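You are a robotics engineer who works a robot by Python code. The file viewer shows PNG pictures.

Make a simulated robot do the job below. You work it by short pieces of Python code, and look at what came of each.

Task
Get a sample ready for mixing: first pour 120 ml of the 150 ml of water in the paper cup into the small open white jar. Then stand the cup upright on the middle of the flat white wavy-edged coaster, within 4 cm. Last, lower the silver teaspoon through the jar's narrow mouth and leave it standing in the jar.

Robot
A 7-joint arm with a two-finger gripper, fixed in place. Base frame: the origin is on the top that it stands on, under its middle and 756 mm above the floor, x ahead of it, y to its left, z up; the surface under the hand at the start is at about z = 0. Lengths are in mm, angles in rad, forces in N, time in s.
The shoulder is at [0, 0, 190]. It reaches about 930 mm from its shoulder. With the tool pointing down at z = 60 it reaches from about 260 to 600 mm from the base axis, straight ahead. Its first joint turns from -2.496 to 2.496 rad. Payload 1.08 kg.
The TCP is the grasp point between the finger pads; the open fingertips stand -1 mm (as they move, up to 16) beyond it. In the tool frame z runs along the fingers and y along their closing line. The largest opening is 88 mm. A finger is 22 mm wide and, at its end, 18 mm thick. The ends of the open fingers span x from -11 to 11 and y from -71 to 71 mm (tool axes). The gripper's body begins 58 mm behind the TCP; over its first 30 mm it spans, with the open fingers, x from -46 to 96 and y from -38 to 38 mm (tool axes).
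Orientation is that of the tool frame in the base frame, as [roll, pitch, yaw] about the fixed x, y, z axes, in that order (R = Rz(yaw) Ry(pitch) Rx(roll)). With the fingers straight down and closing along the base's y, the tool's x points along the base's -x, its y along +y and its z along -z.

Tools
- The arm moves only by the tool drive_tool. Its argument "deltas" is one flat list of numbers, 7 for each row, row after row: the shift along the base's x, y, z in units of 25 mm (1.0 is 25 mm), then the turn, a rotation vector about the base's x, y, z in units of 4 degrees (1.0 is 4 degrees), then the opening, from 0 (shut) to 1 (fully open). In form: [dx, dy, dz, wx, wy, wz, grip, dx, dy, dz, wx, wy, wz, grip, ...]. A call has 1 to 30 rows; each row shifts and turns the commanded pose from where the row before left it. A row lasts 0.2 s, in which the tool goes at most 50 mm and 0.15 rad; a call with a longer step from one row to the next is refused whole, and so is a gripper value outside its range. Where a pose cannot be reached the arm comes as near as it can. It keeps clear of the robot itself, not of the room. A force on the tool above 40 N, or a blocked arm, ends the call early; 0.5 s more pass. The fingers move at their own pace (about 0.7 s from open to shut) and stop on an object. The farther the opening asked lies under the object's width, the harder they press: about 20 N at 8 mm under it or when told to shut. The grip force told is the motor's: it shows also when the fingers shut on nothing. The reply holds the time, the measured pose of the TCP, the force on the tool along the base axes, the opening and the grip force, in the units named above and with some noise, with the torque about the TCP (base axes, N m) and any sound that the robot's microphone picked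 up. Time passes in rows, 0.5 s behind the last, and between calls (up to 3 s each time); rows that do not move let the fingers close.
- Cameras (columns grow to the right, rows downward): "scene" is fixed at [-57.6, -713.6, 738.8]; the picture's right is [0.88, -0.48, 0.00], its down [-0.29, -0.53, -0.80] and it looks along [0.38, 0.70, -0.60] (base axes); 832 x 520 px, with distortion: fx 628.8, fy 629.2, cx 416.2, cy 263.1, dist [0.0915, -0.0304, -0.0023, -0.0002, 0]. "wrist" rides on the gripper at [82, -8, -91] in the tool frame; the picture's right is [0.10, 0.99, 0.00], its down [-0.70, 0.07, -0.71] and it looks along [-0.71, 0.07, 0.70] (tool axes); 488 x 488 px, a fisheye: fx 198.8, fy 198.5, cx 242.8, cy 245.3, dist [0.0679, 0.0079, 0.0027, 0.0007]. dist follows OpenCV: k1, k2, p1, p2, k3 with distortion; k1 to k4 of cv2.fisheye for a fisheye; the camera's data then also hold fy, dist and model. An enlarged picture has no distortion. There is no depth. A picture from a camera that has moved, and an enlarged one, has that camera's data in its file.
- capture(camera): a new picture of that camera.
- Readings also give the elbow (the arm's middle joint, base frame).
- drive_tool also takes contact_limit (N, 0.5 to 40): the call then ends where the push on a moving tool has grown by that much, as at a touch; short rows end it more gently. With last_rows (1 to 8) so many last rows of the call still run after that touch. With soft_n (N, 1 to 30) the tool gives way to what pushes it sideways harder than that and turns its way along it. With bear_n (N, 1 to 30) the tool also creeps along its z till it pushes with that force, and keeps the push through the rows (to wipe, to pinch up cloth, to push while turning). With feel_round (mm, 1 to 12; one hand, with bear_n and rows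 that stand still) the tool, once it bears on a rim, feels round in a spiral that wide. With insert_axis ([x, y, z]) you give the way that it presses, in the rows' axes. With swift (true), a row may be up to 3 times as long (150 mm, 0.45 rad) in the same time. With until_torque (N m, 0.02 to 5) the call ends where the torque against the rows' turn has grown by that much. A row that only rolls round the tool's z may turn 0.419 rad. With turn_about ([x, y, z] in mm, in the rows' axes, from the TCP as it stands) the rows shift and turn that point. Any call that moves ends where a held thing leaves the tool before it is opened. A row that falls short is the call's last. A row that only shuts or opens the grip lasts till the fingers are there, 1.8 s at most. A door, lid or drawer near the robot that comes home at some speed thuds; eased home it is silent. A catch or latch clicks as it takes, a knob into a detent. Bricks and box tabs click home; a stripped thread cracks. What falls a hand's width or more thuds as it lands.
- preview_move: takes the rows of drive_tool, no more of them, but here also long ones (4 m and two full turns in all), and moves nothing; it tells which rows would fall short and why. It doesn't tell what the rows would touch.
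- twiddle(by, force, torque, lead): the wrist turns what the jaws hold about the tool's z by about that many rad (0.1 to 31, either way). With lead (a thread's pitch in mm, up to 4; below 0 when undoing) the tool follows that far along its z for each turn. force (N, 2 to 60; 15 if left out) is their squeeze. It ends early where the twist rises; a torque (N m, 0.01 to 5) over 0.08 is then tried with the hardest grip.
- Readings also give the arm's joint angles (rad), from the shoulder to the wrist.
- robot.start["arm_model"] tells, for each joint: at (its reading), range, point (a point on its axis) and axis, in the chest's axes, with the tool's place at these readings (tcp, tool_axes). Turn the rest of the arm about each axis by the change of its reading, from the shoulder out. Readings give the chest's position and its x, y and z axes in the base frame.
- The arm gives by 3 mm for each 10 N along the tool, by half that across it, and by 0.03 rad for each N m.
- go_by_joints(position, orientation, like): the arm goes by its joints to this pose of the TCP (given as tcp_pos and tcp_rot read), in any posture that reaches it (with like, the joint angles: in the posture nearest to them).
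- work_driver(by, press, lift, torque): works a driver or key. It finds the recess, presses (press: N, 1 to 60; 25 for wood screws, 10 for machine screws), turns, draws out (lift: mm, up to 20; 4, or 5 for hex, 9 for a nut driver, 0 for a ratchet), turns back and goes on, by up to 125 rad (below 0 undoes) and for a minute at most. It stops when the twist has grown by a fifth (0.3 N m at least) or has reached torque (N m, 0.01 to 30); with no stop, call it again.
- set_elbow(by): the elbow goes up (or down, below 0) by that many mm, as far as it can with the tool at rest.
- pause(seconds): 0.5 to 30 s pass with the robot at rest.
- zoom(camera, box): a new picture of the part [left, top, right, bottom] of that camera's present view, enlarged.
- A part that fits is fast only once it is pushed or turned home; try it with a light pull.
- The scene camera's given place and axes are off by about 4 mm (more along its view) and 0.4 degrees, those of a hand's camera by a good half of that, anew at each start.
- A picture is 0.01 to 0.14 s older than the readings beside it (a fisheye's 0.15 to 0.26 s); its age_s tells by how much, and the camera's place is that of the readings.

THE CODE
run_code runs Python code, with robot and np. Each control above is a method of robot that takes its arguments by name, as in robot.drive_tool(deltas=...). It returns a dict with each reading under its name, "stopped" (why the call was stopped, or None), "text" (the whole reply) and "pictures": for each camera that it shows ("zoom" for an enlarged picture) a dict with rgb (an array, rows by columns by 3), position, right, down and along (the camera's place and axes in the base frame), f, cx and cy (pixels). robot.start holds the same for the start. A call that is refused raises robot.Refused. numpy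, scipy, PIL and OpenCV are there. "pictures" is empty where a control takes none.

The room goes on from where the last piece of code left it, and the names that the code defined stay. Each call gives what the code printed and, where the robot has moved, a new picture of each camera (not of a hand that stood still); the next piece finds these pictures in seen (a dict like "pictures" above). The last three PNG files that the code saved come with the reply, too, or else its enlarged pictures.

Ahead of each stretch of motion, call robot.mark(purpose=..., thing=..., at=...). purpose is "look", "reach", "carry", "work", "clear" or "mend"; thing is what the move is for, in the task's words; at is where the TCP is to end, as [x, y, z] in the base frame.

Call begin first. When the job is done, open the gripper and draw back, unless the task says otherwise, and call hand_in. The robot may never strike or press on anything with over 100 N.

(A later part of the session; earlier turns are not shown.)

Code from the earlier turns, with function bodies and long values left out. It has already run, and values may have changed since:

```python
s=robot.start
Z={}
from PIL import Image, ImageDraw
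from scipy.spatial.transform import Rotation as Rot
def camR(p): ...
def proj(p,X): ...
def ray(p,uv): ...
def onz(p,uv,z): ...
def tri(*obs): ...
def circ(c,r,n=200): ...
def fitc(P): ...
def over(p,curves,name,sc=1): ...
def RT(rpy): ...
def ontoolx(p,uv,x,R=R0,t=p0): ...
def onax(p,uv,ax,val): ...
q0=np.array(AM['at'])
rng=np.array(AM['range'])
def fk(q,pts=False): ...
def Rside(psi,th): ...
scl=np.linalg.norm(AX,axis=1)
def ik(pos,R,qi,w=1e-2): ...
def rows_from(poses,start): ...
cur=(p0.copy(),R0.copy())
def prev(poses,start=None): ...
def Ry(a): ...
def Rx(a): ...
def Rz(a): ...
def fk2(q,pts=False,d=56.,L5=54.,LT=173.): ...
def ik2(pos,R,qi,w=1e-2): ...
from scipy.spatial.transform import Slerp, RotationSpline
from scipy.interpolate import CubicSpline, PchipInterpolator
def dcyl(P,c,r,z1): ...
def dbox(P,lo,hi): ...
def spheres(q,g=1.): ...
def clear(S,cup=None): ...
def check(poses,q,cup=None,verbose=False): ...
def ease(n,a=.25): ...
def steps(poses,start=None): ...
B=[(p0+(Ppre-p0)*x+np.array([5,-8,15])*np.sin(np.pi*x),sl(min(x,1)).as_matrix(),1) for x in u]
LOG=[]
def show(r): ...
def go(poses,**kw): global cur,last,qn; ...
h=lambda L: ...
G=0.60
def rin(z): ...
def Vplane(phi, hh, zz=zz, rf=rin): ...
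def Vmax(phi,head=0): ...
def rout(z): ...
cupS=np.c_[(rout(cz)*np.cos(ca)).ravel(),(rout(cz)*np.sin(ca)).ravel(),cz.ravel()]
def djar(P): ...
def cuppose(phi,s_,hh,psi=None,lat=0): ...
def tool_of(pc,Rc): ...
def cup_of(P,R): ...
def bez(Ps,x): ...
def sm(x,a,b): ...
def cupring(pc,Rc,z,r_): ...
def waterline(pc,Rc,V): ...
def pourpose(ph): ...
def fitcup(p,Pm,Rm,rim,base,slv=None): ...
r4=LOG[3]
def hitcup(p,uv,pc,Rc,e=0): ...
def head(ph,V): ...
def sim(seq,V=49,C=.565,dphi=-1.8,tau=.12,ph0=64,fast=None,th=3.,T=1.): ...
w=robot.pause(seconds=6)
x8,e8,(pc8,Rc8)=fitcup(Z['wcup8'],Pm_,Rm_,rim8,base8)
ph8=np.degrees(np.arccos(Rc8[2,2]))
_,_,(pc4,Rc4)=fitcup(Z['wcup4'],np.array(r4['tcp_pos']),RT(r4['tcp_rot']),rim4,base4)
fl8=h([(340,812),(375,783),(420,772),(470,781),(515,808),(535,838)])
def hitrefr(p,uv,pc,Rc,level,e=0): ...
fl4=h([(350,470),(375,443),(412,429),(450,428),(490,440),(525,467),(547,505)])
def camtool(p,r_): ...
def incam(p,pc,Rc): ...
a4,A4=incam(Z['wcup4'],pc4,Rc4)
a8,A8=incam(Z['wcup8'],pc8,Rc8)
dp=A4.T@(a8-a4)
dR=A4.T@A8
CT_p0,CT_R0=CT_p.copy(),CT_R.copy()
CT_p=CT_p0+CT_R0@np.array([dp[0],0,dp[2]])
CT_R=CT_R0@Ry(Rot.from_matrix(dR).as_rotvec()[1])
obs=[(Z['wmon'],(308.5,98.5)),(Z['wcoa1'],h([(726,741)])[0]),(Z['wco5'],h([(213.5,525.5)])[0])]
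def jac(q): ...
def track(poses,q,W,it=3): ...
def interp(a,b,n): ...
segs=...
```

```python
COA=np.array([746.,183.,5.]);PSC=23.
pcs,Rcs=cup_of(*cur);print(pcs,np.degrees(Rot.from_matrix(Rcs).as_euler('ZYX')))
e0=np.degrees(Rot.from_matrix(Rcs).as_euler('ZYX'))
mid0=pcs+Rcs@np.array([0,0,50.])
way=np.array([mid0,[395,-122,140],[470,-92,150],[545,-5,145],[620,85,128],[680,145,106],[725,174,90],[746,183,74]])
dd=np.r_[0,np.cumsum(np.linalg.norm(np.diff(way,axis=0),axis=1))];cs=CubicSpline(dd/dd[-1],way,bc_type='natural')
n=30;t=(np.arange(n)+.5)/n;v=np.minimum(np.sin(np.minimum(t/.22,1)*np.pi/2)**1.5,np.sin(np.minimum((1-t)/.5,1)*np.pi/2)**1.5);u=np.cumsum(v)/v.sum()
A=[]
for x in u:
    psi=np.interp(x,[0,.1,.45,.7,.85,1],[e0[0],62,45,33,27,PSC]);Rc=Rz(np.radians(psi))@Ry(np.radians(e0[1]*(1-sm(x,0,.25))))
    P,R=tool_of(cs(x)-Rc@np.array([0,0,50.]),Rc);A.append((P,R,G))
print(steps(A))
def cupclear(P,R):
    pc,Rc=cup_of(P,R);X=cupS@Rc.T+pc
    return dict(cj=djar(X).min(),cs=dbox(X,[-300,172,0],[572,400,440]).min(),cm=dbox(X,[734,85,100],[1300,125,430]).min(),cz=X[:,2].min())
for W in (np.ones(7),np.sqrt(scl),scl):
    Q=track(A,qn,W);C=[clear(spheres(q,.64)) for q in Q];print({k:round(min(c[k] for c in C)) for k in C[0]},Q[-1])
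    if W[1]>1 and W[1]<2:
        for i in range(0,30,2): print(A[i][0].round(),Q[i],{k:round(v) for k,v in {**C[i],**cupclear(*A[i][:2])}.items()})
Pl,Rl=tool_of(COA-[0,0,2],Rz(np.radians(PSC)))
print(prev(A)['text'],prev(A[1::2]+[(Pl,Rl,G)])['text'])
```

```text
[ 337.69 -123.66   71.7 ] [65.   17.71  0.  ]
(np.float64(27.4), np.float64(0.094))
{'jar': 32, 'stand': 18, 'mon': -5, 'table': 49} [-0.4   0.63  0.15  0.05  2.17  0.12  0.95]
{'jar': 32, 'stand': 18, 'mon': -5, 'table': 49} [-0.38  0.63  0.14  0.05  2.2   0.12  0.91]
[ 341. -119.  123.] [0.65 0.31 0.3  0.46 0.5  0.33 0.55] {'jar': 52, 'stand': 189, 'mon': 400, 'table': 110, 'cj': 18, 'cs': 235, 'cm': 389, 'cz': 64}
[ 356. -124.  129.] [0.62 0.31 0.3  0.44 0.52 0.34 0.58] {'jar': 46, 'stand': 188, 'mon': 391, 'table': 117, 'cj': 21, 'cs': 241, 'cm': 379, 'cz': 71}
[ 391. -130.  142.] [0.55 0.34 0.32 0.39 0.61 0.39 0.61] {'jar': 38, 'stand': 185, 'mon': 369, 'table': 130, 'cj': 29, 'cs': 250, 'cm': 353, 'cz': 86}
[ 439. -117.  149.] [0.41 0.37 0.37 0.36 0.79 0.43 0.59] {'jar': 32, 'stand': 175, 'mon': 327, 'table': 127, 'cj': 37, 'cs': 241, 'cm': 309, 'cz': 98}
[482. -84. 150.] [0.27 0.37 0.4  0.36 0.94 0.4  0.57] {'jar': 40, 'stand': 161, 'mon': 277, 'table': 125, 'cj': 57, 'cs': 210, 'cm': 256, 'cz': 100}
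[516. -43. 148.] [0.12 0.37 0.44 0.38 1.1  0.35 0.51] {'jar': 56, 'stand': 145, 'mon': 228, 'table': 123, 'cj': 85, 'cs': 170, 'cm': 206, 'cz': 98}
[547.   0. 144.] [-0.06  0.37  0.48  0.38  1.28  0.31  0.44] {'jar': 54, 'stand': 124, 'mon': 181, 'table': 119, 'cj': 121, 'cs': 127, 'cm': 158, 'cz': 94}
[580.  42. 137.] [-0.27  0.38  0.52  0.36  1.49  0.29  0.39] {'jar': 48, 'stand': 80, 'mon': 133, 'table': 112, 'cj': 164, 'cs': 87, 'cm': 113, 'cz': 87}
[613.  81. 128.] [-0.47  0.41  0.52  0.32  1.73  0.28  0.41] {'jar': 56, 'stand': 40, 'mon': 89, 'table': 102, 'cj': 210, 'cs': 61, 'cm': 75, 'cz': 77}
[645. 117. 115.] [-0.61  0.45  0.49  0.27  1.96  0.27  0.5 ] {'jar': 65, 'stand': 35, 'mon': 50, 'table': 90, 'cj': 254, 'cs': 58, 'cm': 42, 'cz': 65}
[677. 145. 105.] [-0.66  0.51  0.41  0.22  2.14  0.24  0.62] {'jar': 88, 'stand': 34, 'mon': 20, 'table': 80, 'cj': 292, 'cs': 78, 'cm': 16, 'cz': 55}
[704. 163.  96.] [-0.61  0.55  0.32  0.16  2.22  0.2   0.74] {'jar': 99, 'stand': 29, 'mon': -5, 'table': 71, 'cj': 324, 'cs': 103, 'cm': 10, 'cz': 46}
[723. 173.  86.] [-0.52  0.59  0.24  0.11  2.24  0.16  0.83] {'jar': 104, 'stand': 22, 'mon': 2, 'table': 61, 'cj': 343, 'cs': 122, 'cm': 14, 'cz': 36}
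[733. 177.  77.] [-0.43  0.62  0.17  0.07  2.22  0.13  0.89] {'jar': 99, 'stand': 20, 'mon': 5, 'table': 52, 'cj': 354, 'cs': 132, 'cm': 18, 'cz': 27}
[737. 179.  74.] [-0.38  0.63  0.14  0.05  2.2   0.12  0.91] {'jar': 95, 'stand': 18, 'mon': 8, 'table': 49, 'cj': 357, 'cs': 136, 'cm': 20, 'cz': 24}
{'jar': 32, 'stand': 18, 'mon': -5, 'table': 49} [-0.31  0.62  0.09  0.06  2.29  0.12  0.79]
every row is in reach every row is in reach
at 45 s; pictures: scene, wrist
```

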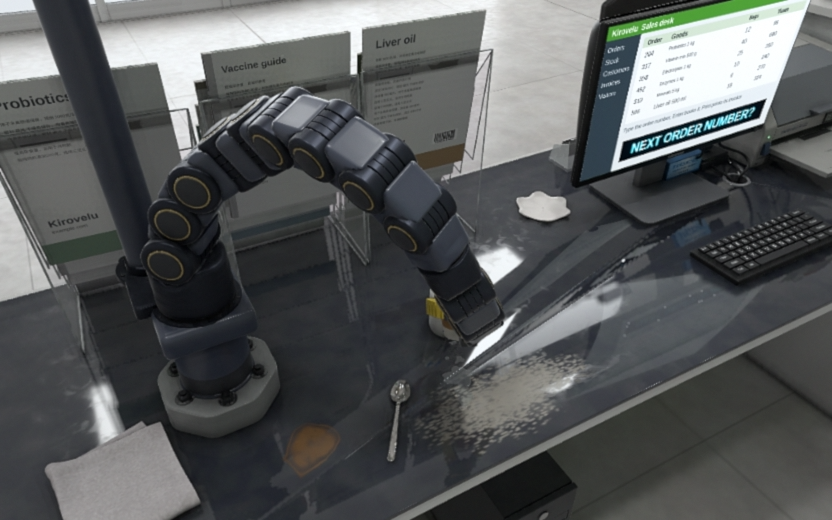

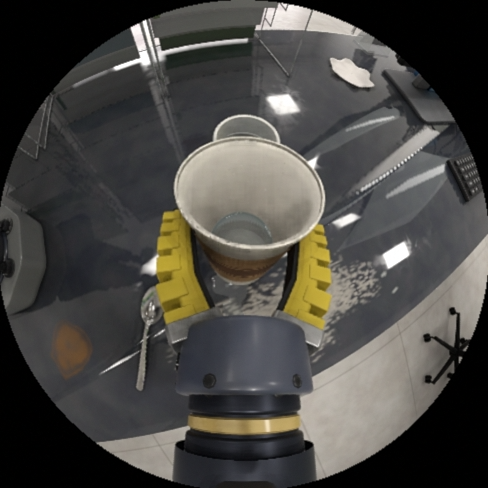

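```python
way=np.array([mid0,[395,-125,138],[475,-97,146],[555,-10,135],[622,85,110],[668,150,92],[702,180,84],[728,186,79],[746,183.5,74]])
dd=np.r_[0,np.cumsum(np.linalg.norm(np.diff(way,axis=0),axis=1))];cs=CubicSpline(dd/dd[-1],way,bc_type='natural')
A=[]
for x in u:
    psi=float(PchipInterpolator([0,.1,.45,.7,.88,1],[e0[0],62,45,36,31,PSC])(min(x,1)));Rc=Rz(np.radians(psi))@Ry(np.radians(e0[1]*(1-sm(x,0,.25))))
    P,R=tool_of(cs(x)-Rc@np.array([0,0,50.]),Rc);A.append((P,R,G))
print(steps(A))
for W in (np.ones(7),np.sqrt(scl),scl):
    Q=track(A,qn,W);C=[clear(spheres(q,.64)) for q in Q];print({k:round(min(c[k] for c in C)) for k in C[0]},Q[-1],'upper arm',min(clear(spheres(q,.64)[:6])['stand'] for q in Q))
    if W[1]>1 and W[1]<2:
        for i in list(range(0,14,2))+list(range(14,30)): print(A[i][0].round(),Q[i],{k:round(v) for k,v in {**C[i],**cupclear(*A[i][:2])}.items()})
print(prev(A)['text'],prev(A[1::2]+[(Pl,Rl,G)])['text'])
print('stand fronts',onz(Z['wj5'],h([(683,108)]),0),onax(Z['stand'],[(210,487),(198,105),(178,108)],0,333))
```

```text
(np.float64(28.1), np.float64(0.091))
{'jar': 32, 'stand': 17, 'mon': 8, 'table': 49} [-0.39  0.63  0.14  0.05  2.18  0.12  0.94] upper arm 39.17986190769173
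{'jar': 32, 'stand': 17, 'mon': 8, 'table': 49} [-0.38  0.63  0.13  0.05  2.2   0.12  0.91] upper arm 43.23858665981422
[ 341. -119.  123.] [0.65 0.31 0.3  0.46 0.5  0.33 0.55] {'jar': 52, 'stand': 189, 'mon': 400, 'table': 110, 'cj': 18, 'cs': 235, 'cm': 389, 'cz': 64}
[ 356. -125.  129.] [0.62 0.32 0.3  0.44 0.52 0.34 0.58] {'jar': 46, 'stand': 188, 'mon': 391, 'table': 117, 'cj': 21, 'cs': 242, 'cm': 379, 'cz': 71}
[ 392. -133.  140.] [0.55 0.34 0.32 0.39 0.61 0.4  0.61] {'jar': 39, 'stand': 185, 'mon': 370, 'table': 128, 'cj': 32, 'cs': 253, 'cm': 354, 'cz': 84}
[ 442. -122.  146.] [0.41 0.38 0.37 0.35 0.79 0.44 0.6 ] {'jar': 32, 'stand': 176, 'mon': 328, 'table': 124, 'cj': 41, 'cs': 246, 'cm': 310, 'cz': 95}
[488. -90. 145.] [0.27 0.38 0.39 0.35 0.96 0.41 0.58] {'jar': 41, 'stand': 162, 'mon': 277, 'table': 120, 'cj': 63, 'cs': 216, 'cm': 255, 'cz': 95}
[524. -50. 141.] [0.12 0.38 0.42 0.36 1.13 0.37 0.53] {'jar': 59, 'stand': 145, 'mon': 228, 'table': 116, 'cj': 91, 'cs': 177, 'cm': 203, 'cz': 91}
[555.  -7. 133.] [-0.06  0.39  0.46  0.36  1.31  0.33  0.47] {'jar': 53, 'stand': 126, 'mon': 179, 'table': 108, 'cj': 126, 'cs': 134, 'cm': 154, 'cz': 83}
[586.  37. 122.] [-0.24  0.41  0.48  0.34  1.52  0.32  0.44] {'jar': 41, 'stand': 86, 'mon': 130, 'table': 97, 'cj': 166, 'cs': 93, 'cm': 109, 'cz': 72}
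[601.  59. 116.] [-0.33  0.42  0.48  0.33  1.63  0.31  0.44] {'jar': 41, 'stand': 63, 'mon': 107, 'table': 91, 'cj': 188, 'cs': 75, 'cm': 89, 'cz': 66}
[615.  80. 110.] [-0.42  0.44  0.47  0.31  1.74  0.31  0.46] {'jar': 44, 'stand': 42, 'mon': 85, 'table': 85, 'cj': 209, 'cs': 62, 'cm': 73, 'cz': 60}
[629. 101. 104.] [-0.48  0.45  0.45  0.29  1.84  0.3   0.49] {'jar': 46, 'stand': 30, 'mon': 66, 'table': 79, 'cj': 230, 'cs': 54, 'cm': 59, 'cz': 54}
[642. 121.  98.] [-0.53  0.47  0.43  0.27  1.94  0.29  0.53] {'jar': 52, 'stand': 31, 'mon': 50, 'table': 73, 'cj': 250, 'cs': 52, 'cm': 46, 'cz': 48}
[655. 139.  94.] [-0.57  0.5   0.4   0.24  2.02  0.28  0.58] {'jar': 64, 'stand': 32, 'mon': 37, 'table': 68, 'cj': 270, 'cs': 58, 'cm': 35, 'cz': 43}
[669. 155.  90.] [-0.59  0.52  0.37  0.22  2.09  0.26  0.63] {'jar': 76, 'stand': 27, 'mon': 26, 'table': 65, 'cj': 289, 'cs': 67, 'cm': 29, 'cz': 40}
[682. 168.  86.] [-0.59  0.54  0.34  0.19  2.15  0.24  0.68] {'jar': 84, 'stand': 24, 'mon': 15, 'table': 61, 'cj': 306, 'cs': 80, 'cm': 27, 'cz': 36}
[695. 176.  84.] [-0.58  0.56  0.3   0.16  2.19  0.22  0.73] {'jar': 91, 'stand': 24, 'mon': 9, 'table': 59, 'cj': 322, 'cs': 94, 'cm': 26, 'cz': 34}
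[708. 180.  81.] [-0.55  0.58  0.26  0.13  2.22  0.19  0.78] {'jar': 98, 'stand': 18, 'mon': 9, 'table': 56, 'cj': 334, 'cs': 107, 'cm': 24, 'cz': 31}
[719. 182.  79.] [-0.51  0.59  0.23  0.11  2.23  0.17  0.82] {'jar': 102, 'stand': 17, 'mon': 11, 'table': 54, 'cj': 344, 'cs': 117, 'cm': 23, 'cz': 29}
[726. 181.  77.] [-0.47  0.61  0.2   0.09  2.23  0.15  0.86] {'jar': 101, 'stand': 18, 'mon': 9, 'table': 52, 'cj': 350, 'cs': 125, 'cm': 22, 'cz': 27}
[732. 181.  76.] [-0.43  0.62  0.17  0.07  2.22  0.14  0.88] {'jar': 98, 'stand': 18, 'mon': 8, 'table': 51, 'cj': 354, 'cs': 131, 'cm': 22, 'cz': 26}
[735. 180.  75.] [-0.4   0.62  0.15  0.06  2.21  0.13  0.9 ] {'jar': 96, 'stand': 18, 'mon': 8, 'table': 50, 'cj': 357, 'cs': 134, 'cm': 21, 'cz': 25}
[737. 180.  74.] [-0.38  0.63  0.14  0.05  2.2   0.12  0.91] {'jar': 95, 'stand': 18, 'mon': 9, 'table': 49, 'cj': 358, 'cs': 136, 'cm': 21, 'cz': 24}
[737. 180.  74.] [-0.38  0.63  0.13  0.05  2.2   0.12  0.91] {'jar': 95, 'stand': 18, 'mon': 9, 'table': 49, 'cj': 358, 'cs': 136, 'cm': 21, 'cz': 24}
{'jar': 32, 'stand': 17, 'mon': 8, 'table': 49} [-0.32  0.62  0.09  0.06  2.28  0.12  0.8 ] upper arm 49.64219141835558
every row is in reach every row is in reach
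stand fronts [[568.39 175.34   0.  ]] [[333.   207.75 -13.94]
 [333.   187.05 375.82]
 [333.   228.21 359.89]]
at 45 s; pictures: scene, wrist
```

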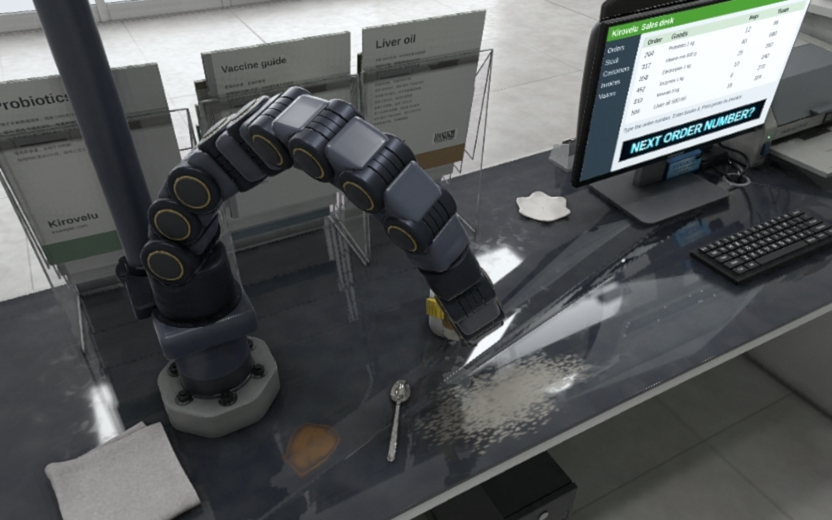

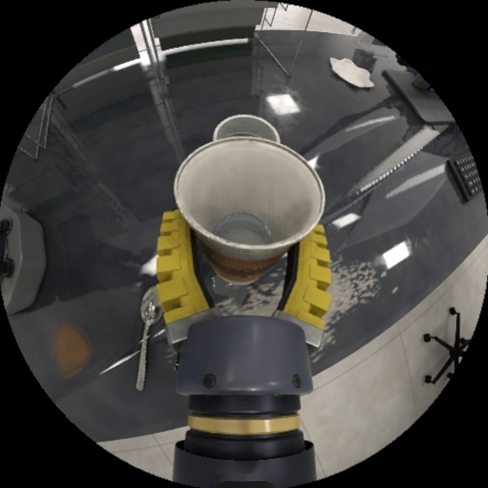

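```python
robot.mark(purpose='carry',thing='paper cup',at=[float(x) for x in Pl])
A=[(P+np.array([0,0,1.5])*sm(i,0,10),R,g) for i,(P,R,g) in enumerate(A)]
r=go(A)
Pm_,Rm_=np.array(r['tcp_pos']),RT(r['tcp_rot']);pc,Rc=cup_of(Pm_,Rm_);print(pc,np.degrees(Rot.from_matrix(Rc).as_euler('ZYX')))
Z['sc9']=robot.zoom(camera='scene',box=[430,110,610,250])['pictures']['zoom']
over(Z['sc9'],[cupring(pc+[5,5,0],Rc,0,25.5),cupring(pc+[5,5,0],Rc,88.6,38)],'a.png')
Z['wc9']=robot.zoom(camera='wrist',box=[100,90,400,390])['pictures']['zoom']
Image.fromarray(Z['wc9']['rgb']).resize((976,976),Image.LANCZOS).save('b.png')
```

```text
{'stopped': None, 'clock': 50.8, 'tcp_pos': [735.1, 180.1, 72.9], 'tcp_rot': [-3.137, -1.274, 0.387], 'contact_force': [-0.3, -0.8, -0.1], 'ft_torque': [0.0, 0.02, 0.03], 'finger_gap': 56.0, 'gripper_force': 6.2, 'joint angles': [-0.436, 0.627, 0.171, 0.056, 2.217, 0.127, 0.908], 'elbow': [383.5, 87.3, 220.8], "joints allow a turn about the tool's z of": [2.618, -4.189]}
 pos err [-2.04  0.45 -2.66] rot err deg [-0.03 -0.07 -0.3 ] fk [733.66 178.38  71.55]
[744.03 183.88  22.85] [22.7  -0.05 -0.05]
at 51 s; pictures: scene, wrist, a.png, b.png
```

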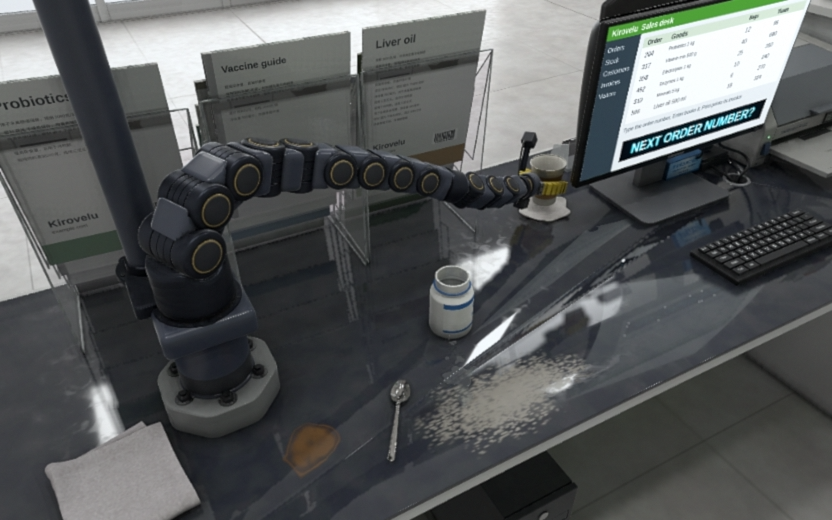

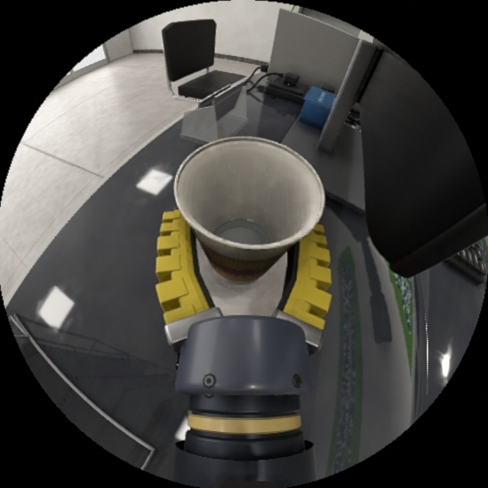

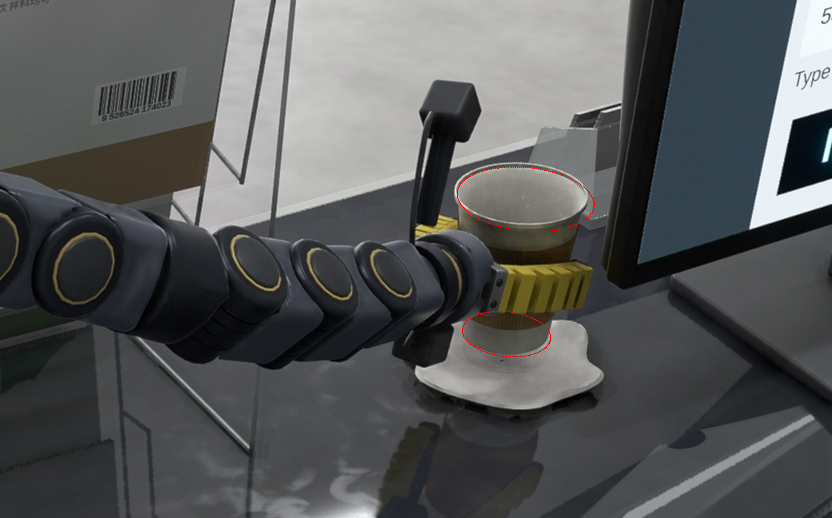

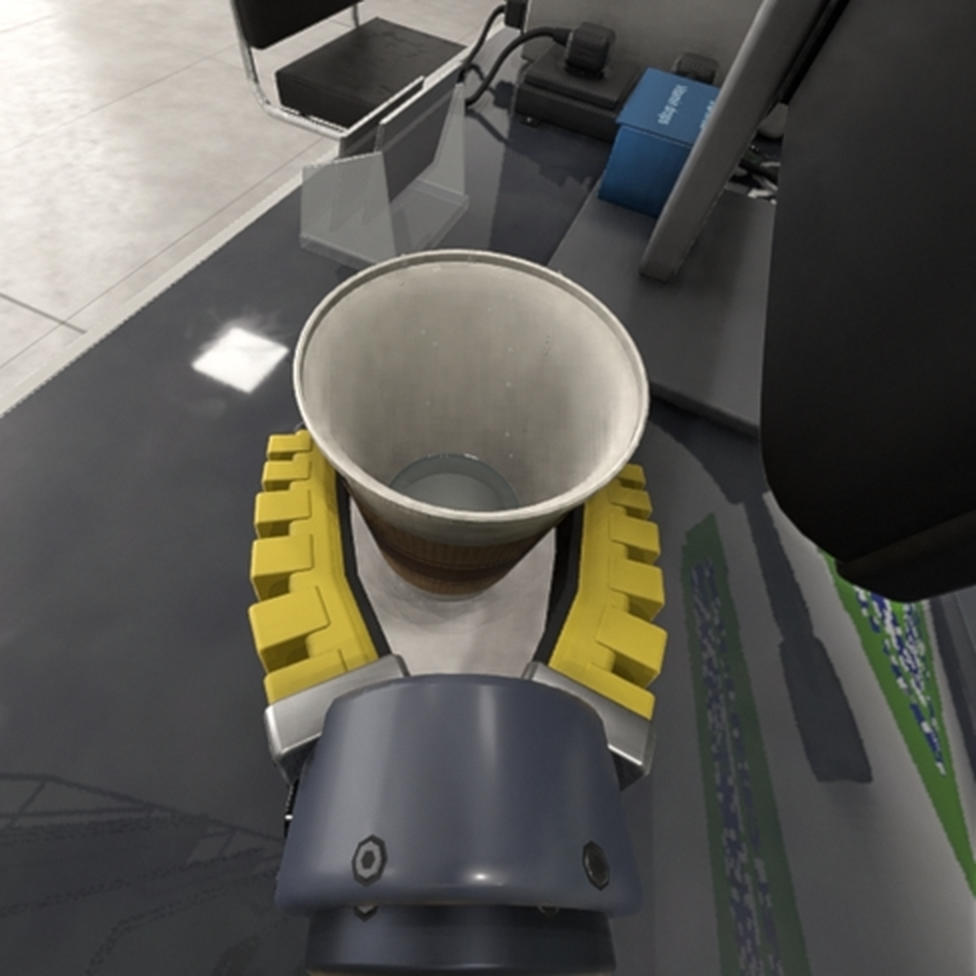

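```python
Pa,Ra=cur[0].copy(),cur[1].copy()
A=[(Pa+np.array([1.0*dz/20,0,-dz]),Ra,G) for dz in (2,6,10,13,15.5,17.5,19,20.5)]
robot.mark(purpose='carry',thing='paper cup',at=[float(x) for x in A[-1][0]])
r=go(A+[A[-1]]*2,contact_limit=2.5)
Pm_,Rm_=np.array(r['tcp_pos']),RT(r['tcp_rot']);pc,Rc=cup_of(Pm_,Rm_);print(pc,np.degrees(Rot.from_matrix(Rc).as_euler('ZYX')))
Z['sc10']=robot.zoom(camera='scene',box=[490,140,610,235])['pictures']['zoom']
Image.fromarray(Z['sc10']['rgb']).save('a.png')
Z['wcup10']=robot.zoom(camera='wrist',box=[140,130,360,350])['pictures']['zoom']
Image.fromarray(Z['wcup10']['rgb']).resize((976,976),Image.LANCZOS).save('b.png')
```

```text
{'stopped': None, 'clock': 52.9, 'tcp_pos': [737.7, 180.7, 54.4], 'tcp_rot': [-3.141, -1.276, 0.395], 'contact_force': [0.5, -1.0, -0.4], 'mean force': [-0.51, -0.08, 0.01], 'ft_torque': [-0.02, -0.03, 0.03], 'finger_gap': 55.6, 'gripper_force': 6.7, 'joint angles': [-0.286, 0.654, 0.072, 0.026, 2.231, 0.105, 0.867], 'elbow': [388.2, 74.5, 200.2], "joints allow a turn about the tool's z of": [2.269, -3.84]}
 pos err [-0.47  1.05 -0.66] rot err deg [-0.05 -0.2  -0.06] fk [735.58 178.66  51.95]
[746.73 184.5    4.37] [22.94 -0.16 -0.12]
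at 53 s; pictures: scene, wrist, a.png, b.png
```

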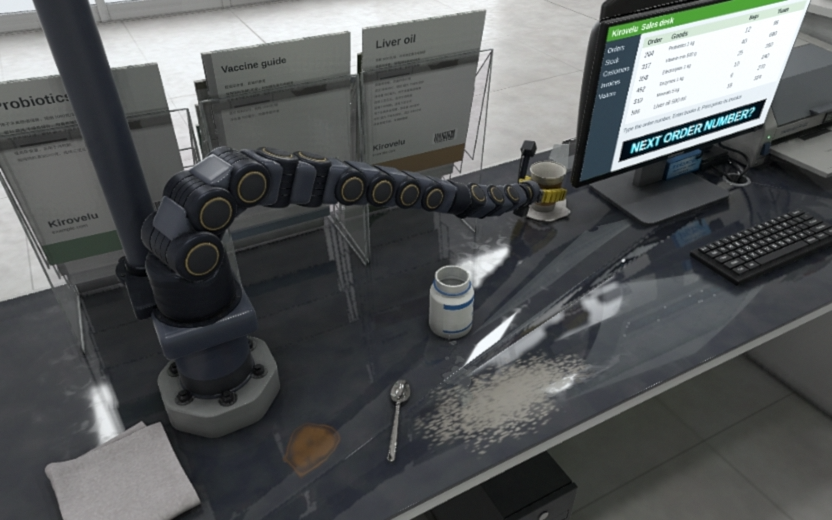

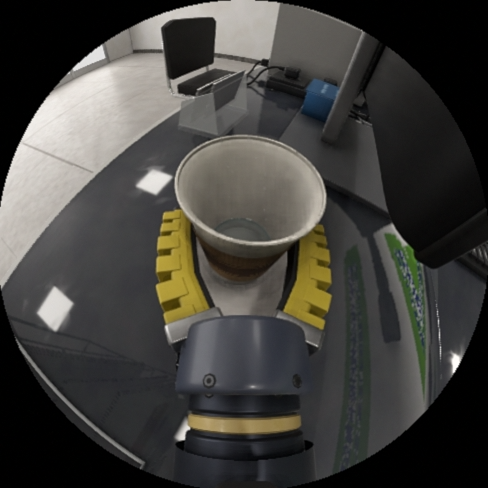

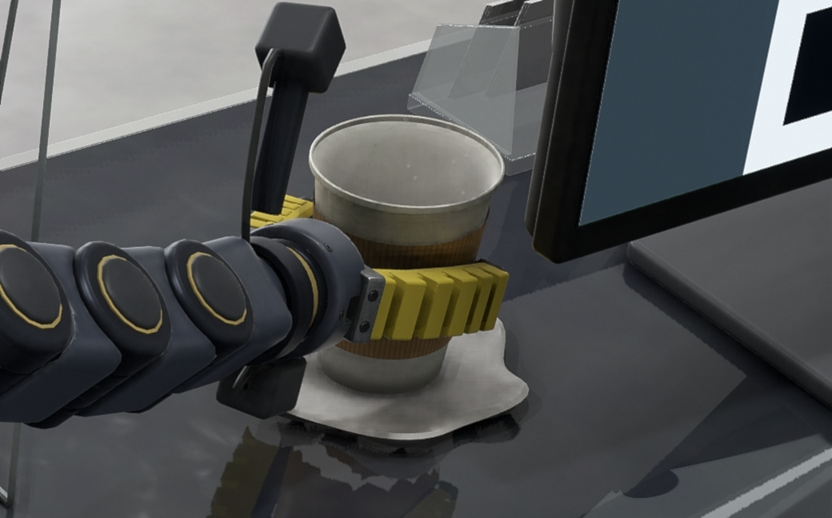

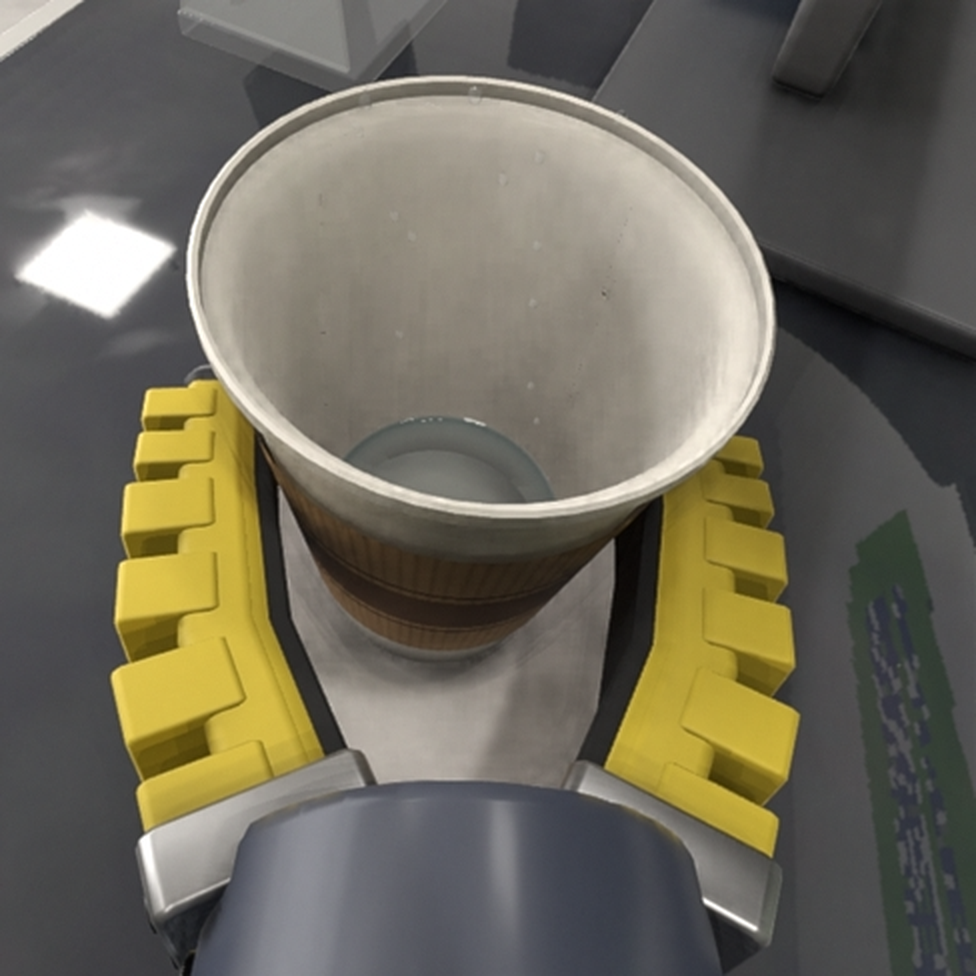

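```python
sp=Z['spoon'];ws=Z['wsp5']
for nm,a,b,c in [('end',(367,473),(483,808),None),('neck',(407,170),(617,292),(354,50)),('tip',(425,52),(690,44),(412,135))]:
    o=[(sp,a),(ws,h([b])[0])]+([(Z['wspoon0'],c)] if c else [])
    print(nm,tri(*o),tri(*o[1:]) if c else '', onz(ws,h([b]),2),onz(sp,[a],2))
print('handle edges',onz(ws,h([(463,780),(515,785),(487,700),(537,705),(520,580),(563,585),(560,440),(593,445),(596,310),(622,312)]),3))
print('bowl',onz(ws,h([(584,200),(600,120)]),8),onz(sp,[(368,125),(468,115)],8))
Z['spoon2']=robot.zoom(camera='scene',box=[365,372,435,468])['pictures']['zoom']
SPD=np.radians(56.5)
def Rsp(opt,gam,az=SPD):
    d=np.array([np.cos(az),np.sin(az),0]);g=np.radians(gam);z=np.sin(g)*d+[0,0,-np.cos(g)];x=(np.cos(g)*d+[0,0,np.sin(g)])*(1 if opt=='B' else -1)
    return np.c_[x,np.cross(z,x),z]
for opt in 'AB':
    for gam in (0,15,30):
        R=Rsp(opt,gam);P=np.array([172,-221,1.])-13*R[:,2]
        q,e=ik2(P,R,np.array([.9,.35,0,.55,0,-.1,1.2 if opt=='B' else -1.9]));print(opt,gam,q,round(e,1))
```

```text
end (array([ 163.77, -234.21,    4.86]), [np.float64(0.45504689030609496), np.float64(0.4550468903062128)])  [[ 162.25 -235.7     2.  ]] [[ 164.33 -231.99    2.  ]]
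neck (array([ 215.26, -154.59,   11.93]), [np.float64(1.268522196967579), np.float64(3.3619724975270295), np.float64(3.301278712942301)]) (array([ 209.1 , -158.78,   -3.48]), [np.float64(1.5176628469698814), np.float64(1.5176628469698343)]) [[ 210.16 -158.97    2.  ]] [[ 220.3  -146.15    2.  ]]
tip (array([ 243.04, -118.48,   13.1 ]), [np.float64(2.0970416312595317), np.float64(1.1488194953663613), np.float64(3.105539299310973)]) (array([ 245.19, -118.36,   17.39]), [np.float64(1.8429590669986087), np.float64(1.842959066998627)]) [[ 237.95 -117.71    2.  ]] [[ 245.7  -108.51    2.  ]]
handle edges [[ 160.94 -229.38    3.  ]
 [ 169.07 -234.1     3.  ]
 [ 168.33 -218.5     3.  ]
 [ 176.27 -223.1     3.  ]
 [ 179.3  -201.41    3.  ]
 [ 186.25 -205.51    3.  ]
 [ 192.91 -180.71    3.  ]
 [ 198.33 -184.1     3.  ]
 [ 205.94 -160.51    3.  ]
 [ 210.43 -162.86    3.  ]]
bowl [[ 212.13 -139.37    8.  ]
 [ 219.35 -125.8     8.  ]] [[ 215.79 -130.54    8.  ]
 [ 242.93 -140.99    8.  ]]
A 0 [ 0.91  0.29  0.    0.6   0.   -0.05 -1.9 ] 0.0
A 15 [ 1.06  0.31  0.18  0.57 -0.17  0.03 -2.14] 0.0
A 30 [ 1.1   0.34  0.3   0.51 -0.04  0.15 -2.52] 0.0
B 0 [ 0.91  0.29  0.    0.6   0.02 -0.05  1.22] 0.0
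B 15 [ 1.06  0.31  0.17  0.57 -0.15  0.03  0.98] 0.0
B 30 [ 1.11  0.34  0.3   0.51 -0.03  0.15  0.61] 0.0
at 53 s; pictures: 132_zoom.png
```

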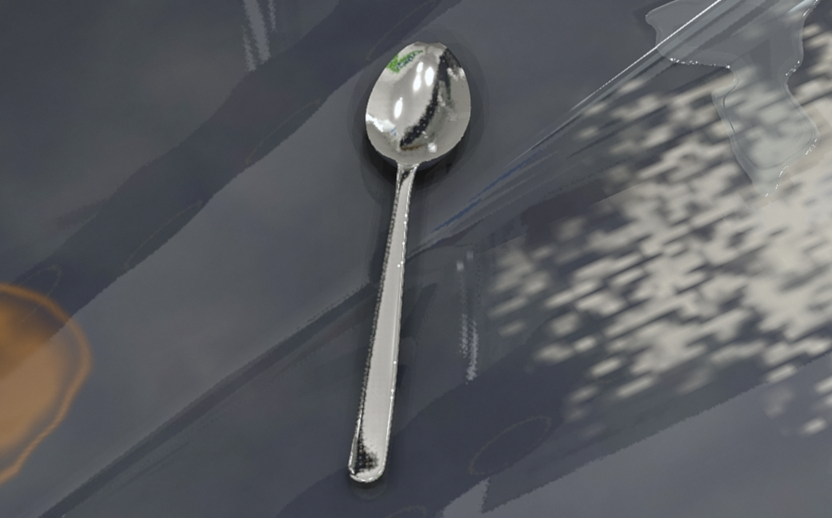

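```python
JAR=np.array([376.3,-40.3,107.3])
def spoon_final(opt,gam,psi,lean=12):
    R=Rside(psi,gam+lean)
    return R if opt=='A' else R@np.diag([-1,-1,1])
res=[]
for opt in 'AB':
  for gam in (0,20):
    Rs=Rsp(opt,gam);Ps_=np.array([172,-221,1.])-13*Rs[:,2]
    qs,e=ik2(Ps_,Rs,np.array([.9,.35,0,.55,0,-.1,1.2 if opt=='B' else -1.9]))
    for psi in (50,70,90,110,130,150,170,190,210):
      Rf=spoon_final(opt,gam,psi);Pf=JAR+[0,0,25]
      best=None
      for j5 in (-2.5,-1.2,0,1.2,2.5):
        for j7 in (-2.5,0,2.5):
          for j6 in(-.4,.4):
            q,e=ik2(Pf,Rf,np.array([.3,.3,0,.3,j5,j6,j7]),w=2e-3)
            if e<1:
                q,e=ik2(Pf,Rf,q+.3*(qs-q));
                if e>2: continue
                c=np.linalg.norm((q-qs)*scl)
                if best is None or c<best[0]: best=(c,q)
      if best: print(opt,gam,psi,round(best[0],2),best[1],'rot',round(np.degrees(Rot.from_matrix(Rf@Rs.T).magnitude())),{k:round(v) for k,v in clear(spheres(best[1],.15)).items()})
      else: print(opt,gam,psi,None)
```

```text
A 0 50 2.58 [ 0.99  0.32 -0.56  0.54 -0.89 -0.66 -3.  ] rot 175 {'jar': 9, 'stand': 180, 'mon': 345, 'table': 99}
A 0 70 2.61 [ 0.99  0.38 -0.31  0.43 -1.62 -0.54 -2.93] rot 170 {'jar': 9, 'stand': 185, 'mon': 342, 'table': 99}
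A 0 90 2.97 [ 0.96  0.43 -0.27  0.31 -1.98 -0.58 -2.69] rot 154 {'jar': 9, 'stand': 191, 'mon': 341, 'table': 99}
A 0 110 3.46 [ 0.81  0.49 -0.19  0.2  -2.27 -0.66 -2.54] rot 139 {'jar': 9, 'stand': 185, 'mon': 342, 'table': 99}
A 0 130 None
A 0 150 None
A 0 170 None
A 0 190 None
A 0 210 None
A 20 50 2.23 [ 0.57  0.28  0.31  0.56 -2.02 -0.21 -3.  ] rot 175 {'jar': 6, 'stand': 179, 'mon': 346, 'table': 115}
A 20 70 2.44 [ 0.69  0.31 -0.08  0.48 -1.91 -0.4  -2.85] rot 170 {'jar': 6, 'stand': 186, 'mon': 342, 'table': 115}
A 20 90 2.81 [ 0.74  0.34 -0.18  0.38 -2.11 -0.48 -2.71] rot 154 {'jar': 6, 'stand': 192, 'mon': 341, 'table': 115}
A 20 110 3.23 [ 0.75  0.39 -0.22  0.28 -2.31 -0.56 -2.63] rot 139 {'jar': 6, 'stand': 186, 'mon': 342, 'table': 115}
A 20 130 3.63 [0.31 0.43 0.06 0.21 0.39 0.65 0.42] rot 125 {'jar': 6, 'stand': 169, 'mon': 312, 'table': 115}
A 20 150 None
A 20 170 None
A 20 190 None
A 20 210 3.31 [-0.11  0.45 -0.01  0.18 -0.36  0.68 -0.38] rot 82 {'jar': 6, 'stand': 68, 'mon': 178, 'table': 115}
B 0 50 2.43 [ 0.85  0.35 -0.16  0.54 -1.45 -0.51 -0.08] rot 175 {'jar': 9, 'stand': 180, 'mon': 345, 'table': 48}
B 0 70 2.62 [ 0.95  0.38 -0.26  0.43 -1.69 -0.53  0.21] rot 170 {'jar': 9, 'stand': 185, 'mon': 342, 'table': 48}
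B 0 90 2.98 [ 0.94  0.43 -0.25  0.32 -1.99 -0.58  0.45] rot 154 {'jar': 9, 'stand': 191, 'mon': 341, 'table': 48}
B 0 110 3.47 [ 0.82  0.49 -0.19  0.2  -2.27 -0.66  0.6 ] rot 139 {'jar': 9, 'stand': 185, 'mon': 342, 'table': 48}
B 0 130 None
B 0 150 None
B 0 170 None
B 0 190 None
B 0 210 None
B 20 50 2.13 [ 0.62  0.28  0.14  0.57 -1.74 -0.28  0.05] rot 175 {'jar': 6, 'stand': 181, 'mon': 346, 'table': 89}
B 20 70 2.45 [ 0.69  0.31 -0.07  0.48 -1.92 -0.39  0.3 ] rot 170 {'jar': 6, 'stand': 186, 'mon': 342, 'table': 89}
B 20 90 2.82 [ 0.75  0.34 -0.18  0.38 -2.1  -0.48  0.43] rot 154 {'jar': 6, 'stand': 192, 'mon': 341, 'table': 89}
B 20 110 3.24 [ 0.74  0.39 -0.21  0.28 -2.33 -0.56  0.51] rot 139 {'jar': 6, 'stand': 186, 'mon': 342, 'table': 89}
B 20 130 3.68 [ 0.63  0.44 -0.18  0.19 -2.55 -0.64  0.49] rot 125 {'jar': 6, 'stand': 181, 'mon': 312, 'table': 89}
B 20 150 None
B 20 170 None
B 20 190 None
B 20 210 3.32 [-0.13  0.45 -0.    0.18 -0.37  0.68  2.76] rot 82 {'jar': 6, 'stand': 68, 'mon': 178, 'table': 89}
at 53 s; pictures: none, as the robot has not moved
```

```python
SE=np.array([163.3,-234.6,0]);SPD=np.radians(56.);sd=np.array([np.cos(SPD),np.sin(SPD),0])
Rs=Rsp('B',0,SPD);Phov=SE+15*sd+[0,0,55]
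Pa,Ra=cur[0].copy(),cur[1].copy();CUPF=np.array([747.,184.,5])
way=np.array([Pa,Pa+[-24,-10.2,2],Pa+[-48,-22,6],[655,122,76],[598,35,118],[505,-85,160],[375,-180,160],[250,-218,120],Phov+[14,-1,26],Phov])
dd=np.r_[0,np.cumsum(np.linalg.norm(np.diff(way,axis=0),axis=1))];cs=CubicSpline(dd/dd[-1],way,bc_type='natural');print(dd[-1])
n=28;t=(np.arange(n)+.5)/n;v=np.minimum(np.sin(np.minimum(t/.35,1)*np.pi/2)**1.3,np.sin(np.minimum((1-t)/.3,1)*np.pi/2)**1.3);u=np.cumsum(v)/v.sum()
GO=.84;GS=.30
A=[(Pa,Ra,.72),(Pa,Ra,GO)]
gs=np.r_[[GO]*14,np.linspace(GO,GS,9)[1:],[GS]*6]
for i,x in enumerate(u):
    psi=float(PchipInterpolator([0,.05,.2,.45,1],[23,24,33,42,56])(min(x,1)));th=17.3+(90-17.3)*sm(x,.15,.92)
    A.append((cs(x),Rside(psi,th),gs[i]))
print(np.degrees(Rot.from_matrix(Rside(23,17.3)@Ra.T).as_rotvec()),steps(A))
def fing(P,R,g):
    y=np.interp(g,[.3,.64,.84,1],[15,36,48,62]);return np.array([P+R@np.array([a,sg*b,c]) for a in(-11,11) for sg in(-1,1) for b,c in[(y,8),(y*.8,-12),(y*.65,-30)]])
for W in (np.ones(7),np.sqrt(scl),scl):
    Q=track(A,qn,W);C=[clear(spheres(q,a[2])) for q,a in zip(Q,A)];print({k:round(min(c[k] for c in C)) for k in C[0]},Q[-1])
    if W[1]>1 and W[1]<2:
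        for i in range(0,30): print(A[i][0].round(),Q[i],{k:round(v) for k,v in C[i].items()},'cup',round(dcyl(fing(*A[i]),CUPF,33.5,95).min()))
Pgs=SE+15*sd+[0,0,13]
print(prev(A)['text'],prev(A[1::2]+[(Pgs,Rs,GS)])['text'])
```

```text
777.7278592727847
[-0.21  0.18  0.28] (np.float64(38.6), np.float64(0.123))
{'jar': 39, 'stand': 18, 'mon': 21, 'table': 31} [ 0.91  0.24  0.02  0.61  0.63 -0.02  0.59]
{'jar': 40, 'stand': 17, 'mon': 17, 'table': 31} [ 0.91  0.24  0.03  0.61  0.79 -0.02  0.42]
[738. 180.  55.] [-0.19  0.65  0.01  0.03  2.28  0.1   0.78] {'jar': 80, 'stand': 18, 'mon': 23, 'table': 32} cup 3
[738. 180.  55.] [-0.4   0.65  0.15  0.03  2.17  0.12  0.97] {'jar': 87, 'stand': 17, 'mon': 17, 'table': 37} cup 8
[737. 179.  55.] [-0.14  0.65 -0.02  0.03  2.29  0.09  0.75] {'jar': 77, 'stand': 19, 'mon': 23, 'table': 31} cup 9
[731. 177.  56.] [-0.17  0.63 -0.    0.07  2.44  0.12  0.6 ] {'jar': 81, 'stand': 21, 'mon': 23, 'table': 31} cup 12
[721. 172.  56.] [-0.23  0.6   0.04  0.12  2.53  0.15  0.5 ] {'jar': 87, 'stand': 21, 'mon': 26, 'table': 32} cup 17
[706. 166.  58.] [-0.27  0.57  0.09  0.17  2.57  0.19  0.42] {'jar': 83, 'stand': 24, 'mon': 27, 'table': 33} cup 25
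[687. 155.  62.] [-0.29  0.53  0.12  0.23  2.55  0.23  0.36] {'jar': 73, 'stand': 29, 'mon': 31, 'table': 37} cup 40
[668. 138.  69.] [-0.25  0.5   0.13  0.27  2.48  0.27  0.32] {'jar': 62, 'stand': 36, 'mon': 39, 'table': 45} cup 58
[649. 114.  80.] [-0.17  0.48  0.14  0.31  2.36  0.3   0.3 ] {'jar': 44, 'stand': 30, 'mon': 54, 'table': 55} cup 81
[631.  87.  93.] [-0.07  0.45  0.13  0.34  2.22  0.31  0.3 ] {'jar': 40, 'stand': 33, 'mon': 77, 'table': 69} cup 109
[613.  58. 107.] [0.03 0.42 0.13 0.37 2.09 0.31 0.33] {'jar': 48, 'stand': 58, 'mon': 107, 'table': 87} cup 140
[594.  29. 121.] [0.13 0.39 0.1  0.39 1.95 0.3  0.39] {'jar': 60, 'stand': 89, 'mon': 139, 'table': 107} cup 174
[574.  -1. 134.] [0.24 0.36 0.07 0.4  1.8  0.28 0.49] {'jar': 78, 'stand': 119, 'mon': 172, 'table': 125} cup 210
[552. -31. 145.] [0.34 0.33 0.03 0.41 1.64 0.27 0.63] {'jar': 80, 'stand': 150, 'mon': 207, 'table': 136} cup 247
[529. -59. 154.] [ 0.45  0.31 -0.03  0.41  1.48  0.27  0.79] {'jar': 77, 'stand': 173, 'mon': 242, 'table': 146} cup 285
[503. -87. 160.] [ 0.54  0.29 -0.09  0.41  1.33  0.27  0.93] {'jar': 62, 'stand': 178, 'mon': 267, 'table': 153} cup 324
[ 475. -113.  165.] [ 0.63  0.27 -0.14  0.41  1.21  0.28  1.04] {'jar': 56, 'stand': 181, 'mon': 290, 'table': 156} cup 363
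[ 445. -137.  167.] [ 0.7   0.25 -0.19  0.41  1.1   0.29  1.11] {'jar': 56, 'stand': 182, 'mon': 314, 'table': 156} cup 401
[ 413. -159.  165.] [ 0.75  0.23 -0.23  0.42  1.03  0.3   1.14] {'jar': 63, 'stand': 182, 'mon': 339, 'table': 153} cup 437
[ 380. -177.  161.] [ 0.79  0.21 -0.26  0.44  0.97  0.29  1.13] {'jar': 78, 'stand': 180, 'mon': 365, 'table': 147} cup 471
[ 347. -192.  153.] [ 0.8   0.2  -0.28  0.46  0.94  0.28  1.09] {'jar': 99, 'stand': 178, 'mon': 391, 'table': 138} cup 504
[ 313. -204.  143.] [ 0.8   0.19 -0.28  0.49  0.92  0.25  1.01] {'jar': 122, 'stand': 177, 'mon': 419, 'table': 126} cup 536
[ 278. -213.  131.] [ 0.8   0.19 -0.26  0.52  0.92  0.21  0.91] {'jar': 124, 'stand': 176, 'mon': 448, 'table': 112} cup 567
[ 245. -219.  118.] [ 0.8   0.19 -0.22  0.56  0.92  0.16  0.79] {'jar': 125, 'stand': 176, 'mon': 478, 'table': 98} cup 596
[ 215. -222.  105.] [ 0.83  0.19 -0.16  0.58  0.91  0.11  0.66] {'jar': 132, 'stand': 178, 'mon': 505, 'table': 85} cup 621
[ 194. -223.   90.] [ 0.86  0.2  -0.09  0.6   0.88  0.07  0.56] {'jar': 139, 'stand': 182, 'mon': 525, 'table': 71} cup 638
[ 182. -223.   75.] [ 0.89  0.22 -0.04  0.61  0.85  0.03  0.49] {'jar': 142, 'stand': 186, 'mon': 536, 'table': 56} cup 648
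[ 175. -223.   63.] [ 0.9   0.23  0.    0.61  0.82 -0.    0.45] {'jar': 143, 'stand': 190, 'mon': 542, 'table': 44} cup 652
[ 172. -222.   57.] [ 0.91  0.24  0.02  0.61  0.8  -0.01  0.43] {'jar': 143, 'stand': 192, 'mon': 545, 'table': 37} cup 655
[ 172. -222.   55.] [ 0.91  0.24  0.03  0.61  0.79 -0.02  0.42] {'jar': 143, 'stand': 192, 'mon': 546, 'table': 36} cup 655
{'jar': 39, 'stand': 18, 'mon': 20, 'table': 31} [ 0.91  0.24  0.01  0.61  0.28 -0.01  0.97]
every row is in reach every row is in reach
at 53 s; pictures: scene, wrist
```

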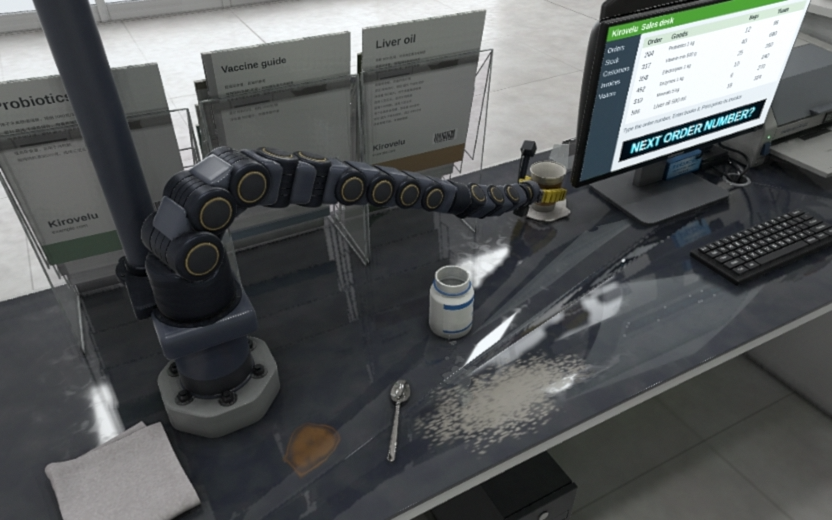

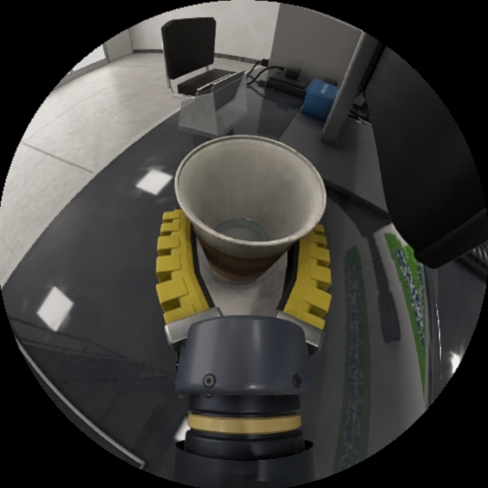

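```python
def sp_pose(x):
    psi=float(PchipInterpolator([0,.05,.2,.45,1],[23,24,33,42,56])(min(x,1)));th=17.3+(90-17.3)*sm(x,.15,.92)
    return cs(x),Rside(psi,th)
XS=0.155
A=[(Pa,Ra,.72),(Pa,Ra,GO)]+[(*sp_pose(XS*x),GO) for x in ease(10,.45)]
print(steps(A))
robot.mark(purpose='clear',thing='paper cup',at=[float(x) for x in A[-1][0]])
r=go(A)
Z['sc11']=robot.zoom(camera='scene',box=[490,140,610,235])['pictures']['zoom']
Image.fromarray(Z['sc11']['rgb']).save('a.png')
Z['wcup11']=robot.zoom(camera='wrist',box=[190,90,350,250])['pictures']['zoom']
Image.fromarray(Z['wcup11']['rgb']).resize((976,976),Image.LANCZOS).save('b.png')
```

```text
(np.float64(20.0), np.float64(0.028))
{'stopped': None, 'clock': 56.1, 'tcp_pos': [647.6, 110.7, 78.9], 'tcp_rot': [3.13, -1.27, 0.538], 'contact_force': [0.0, 0.0, 1.0], 'ft_torque': [-0.03, -0.01, -0.02], 'finger_gap': 74.6, 'gripper_force': 2.0, 'joint angles': [-0.525, 0.492, 0.414, 0.267, 2.061, 0.293, 0.473], 'elbow': [363.1, 15.6, 292.5], "joints allow a turn about the tool's z of": [2.618, -4.014]}
 pos err [ 1.    0.28 -2.45] rot err deg [-0.13 -0.16 -0.11] fk [646.04 109.83  81.03]
at 56 s; pictures: scene, wrist, a.png, b.png
```

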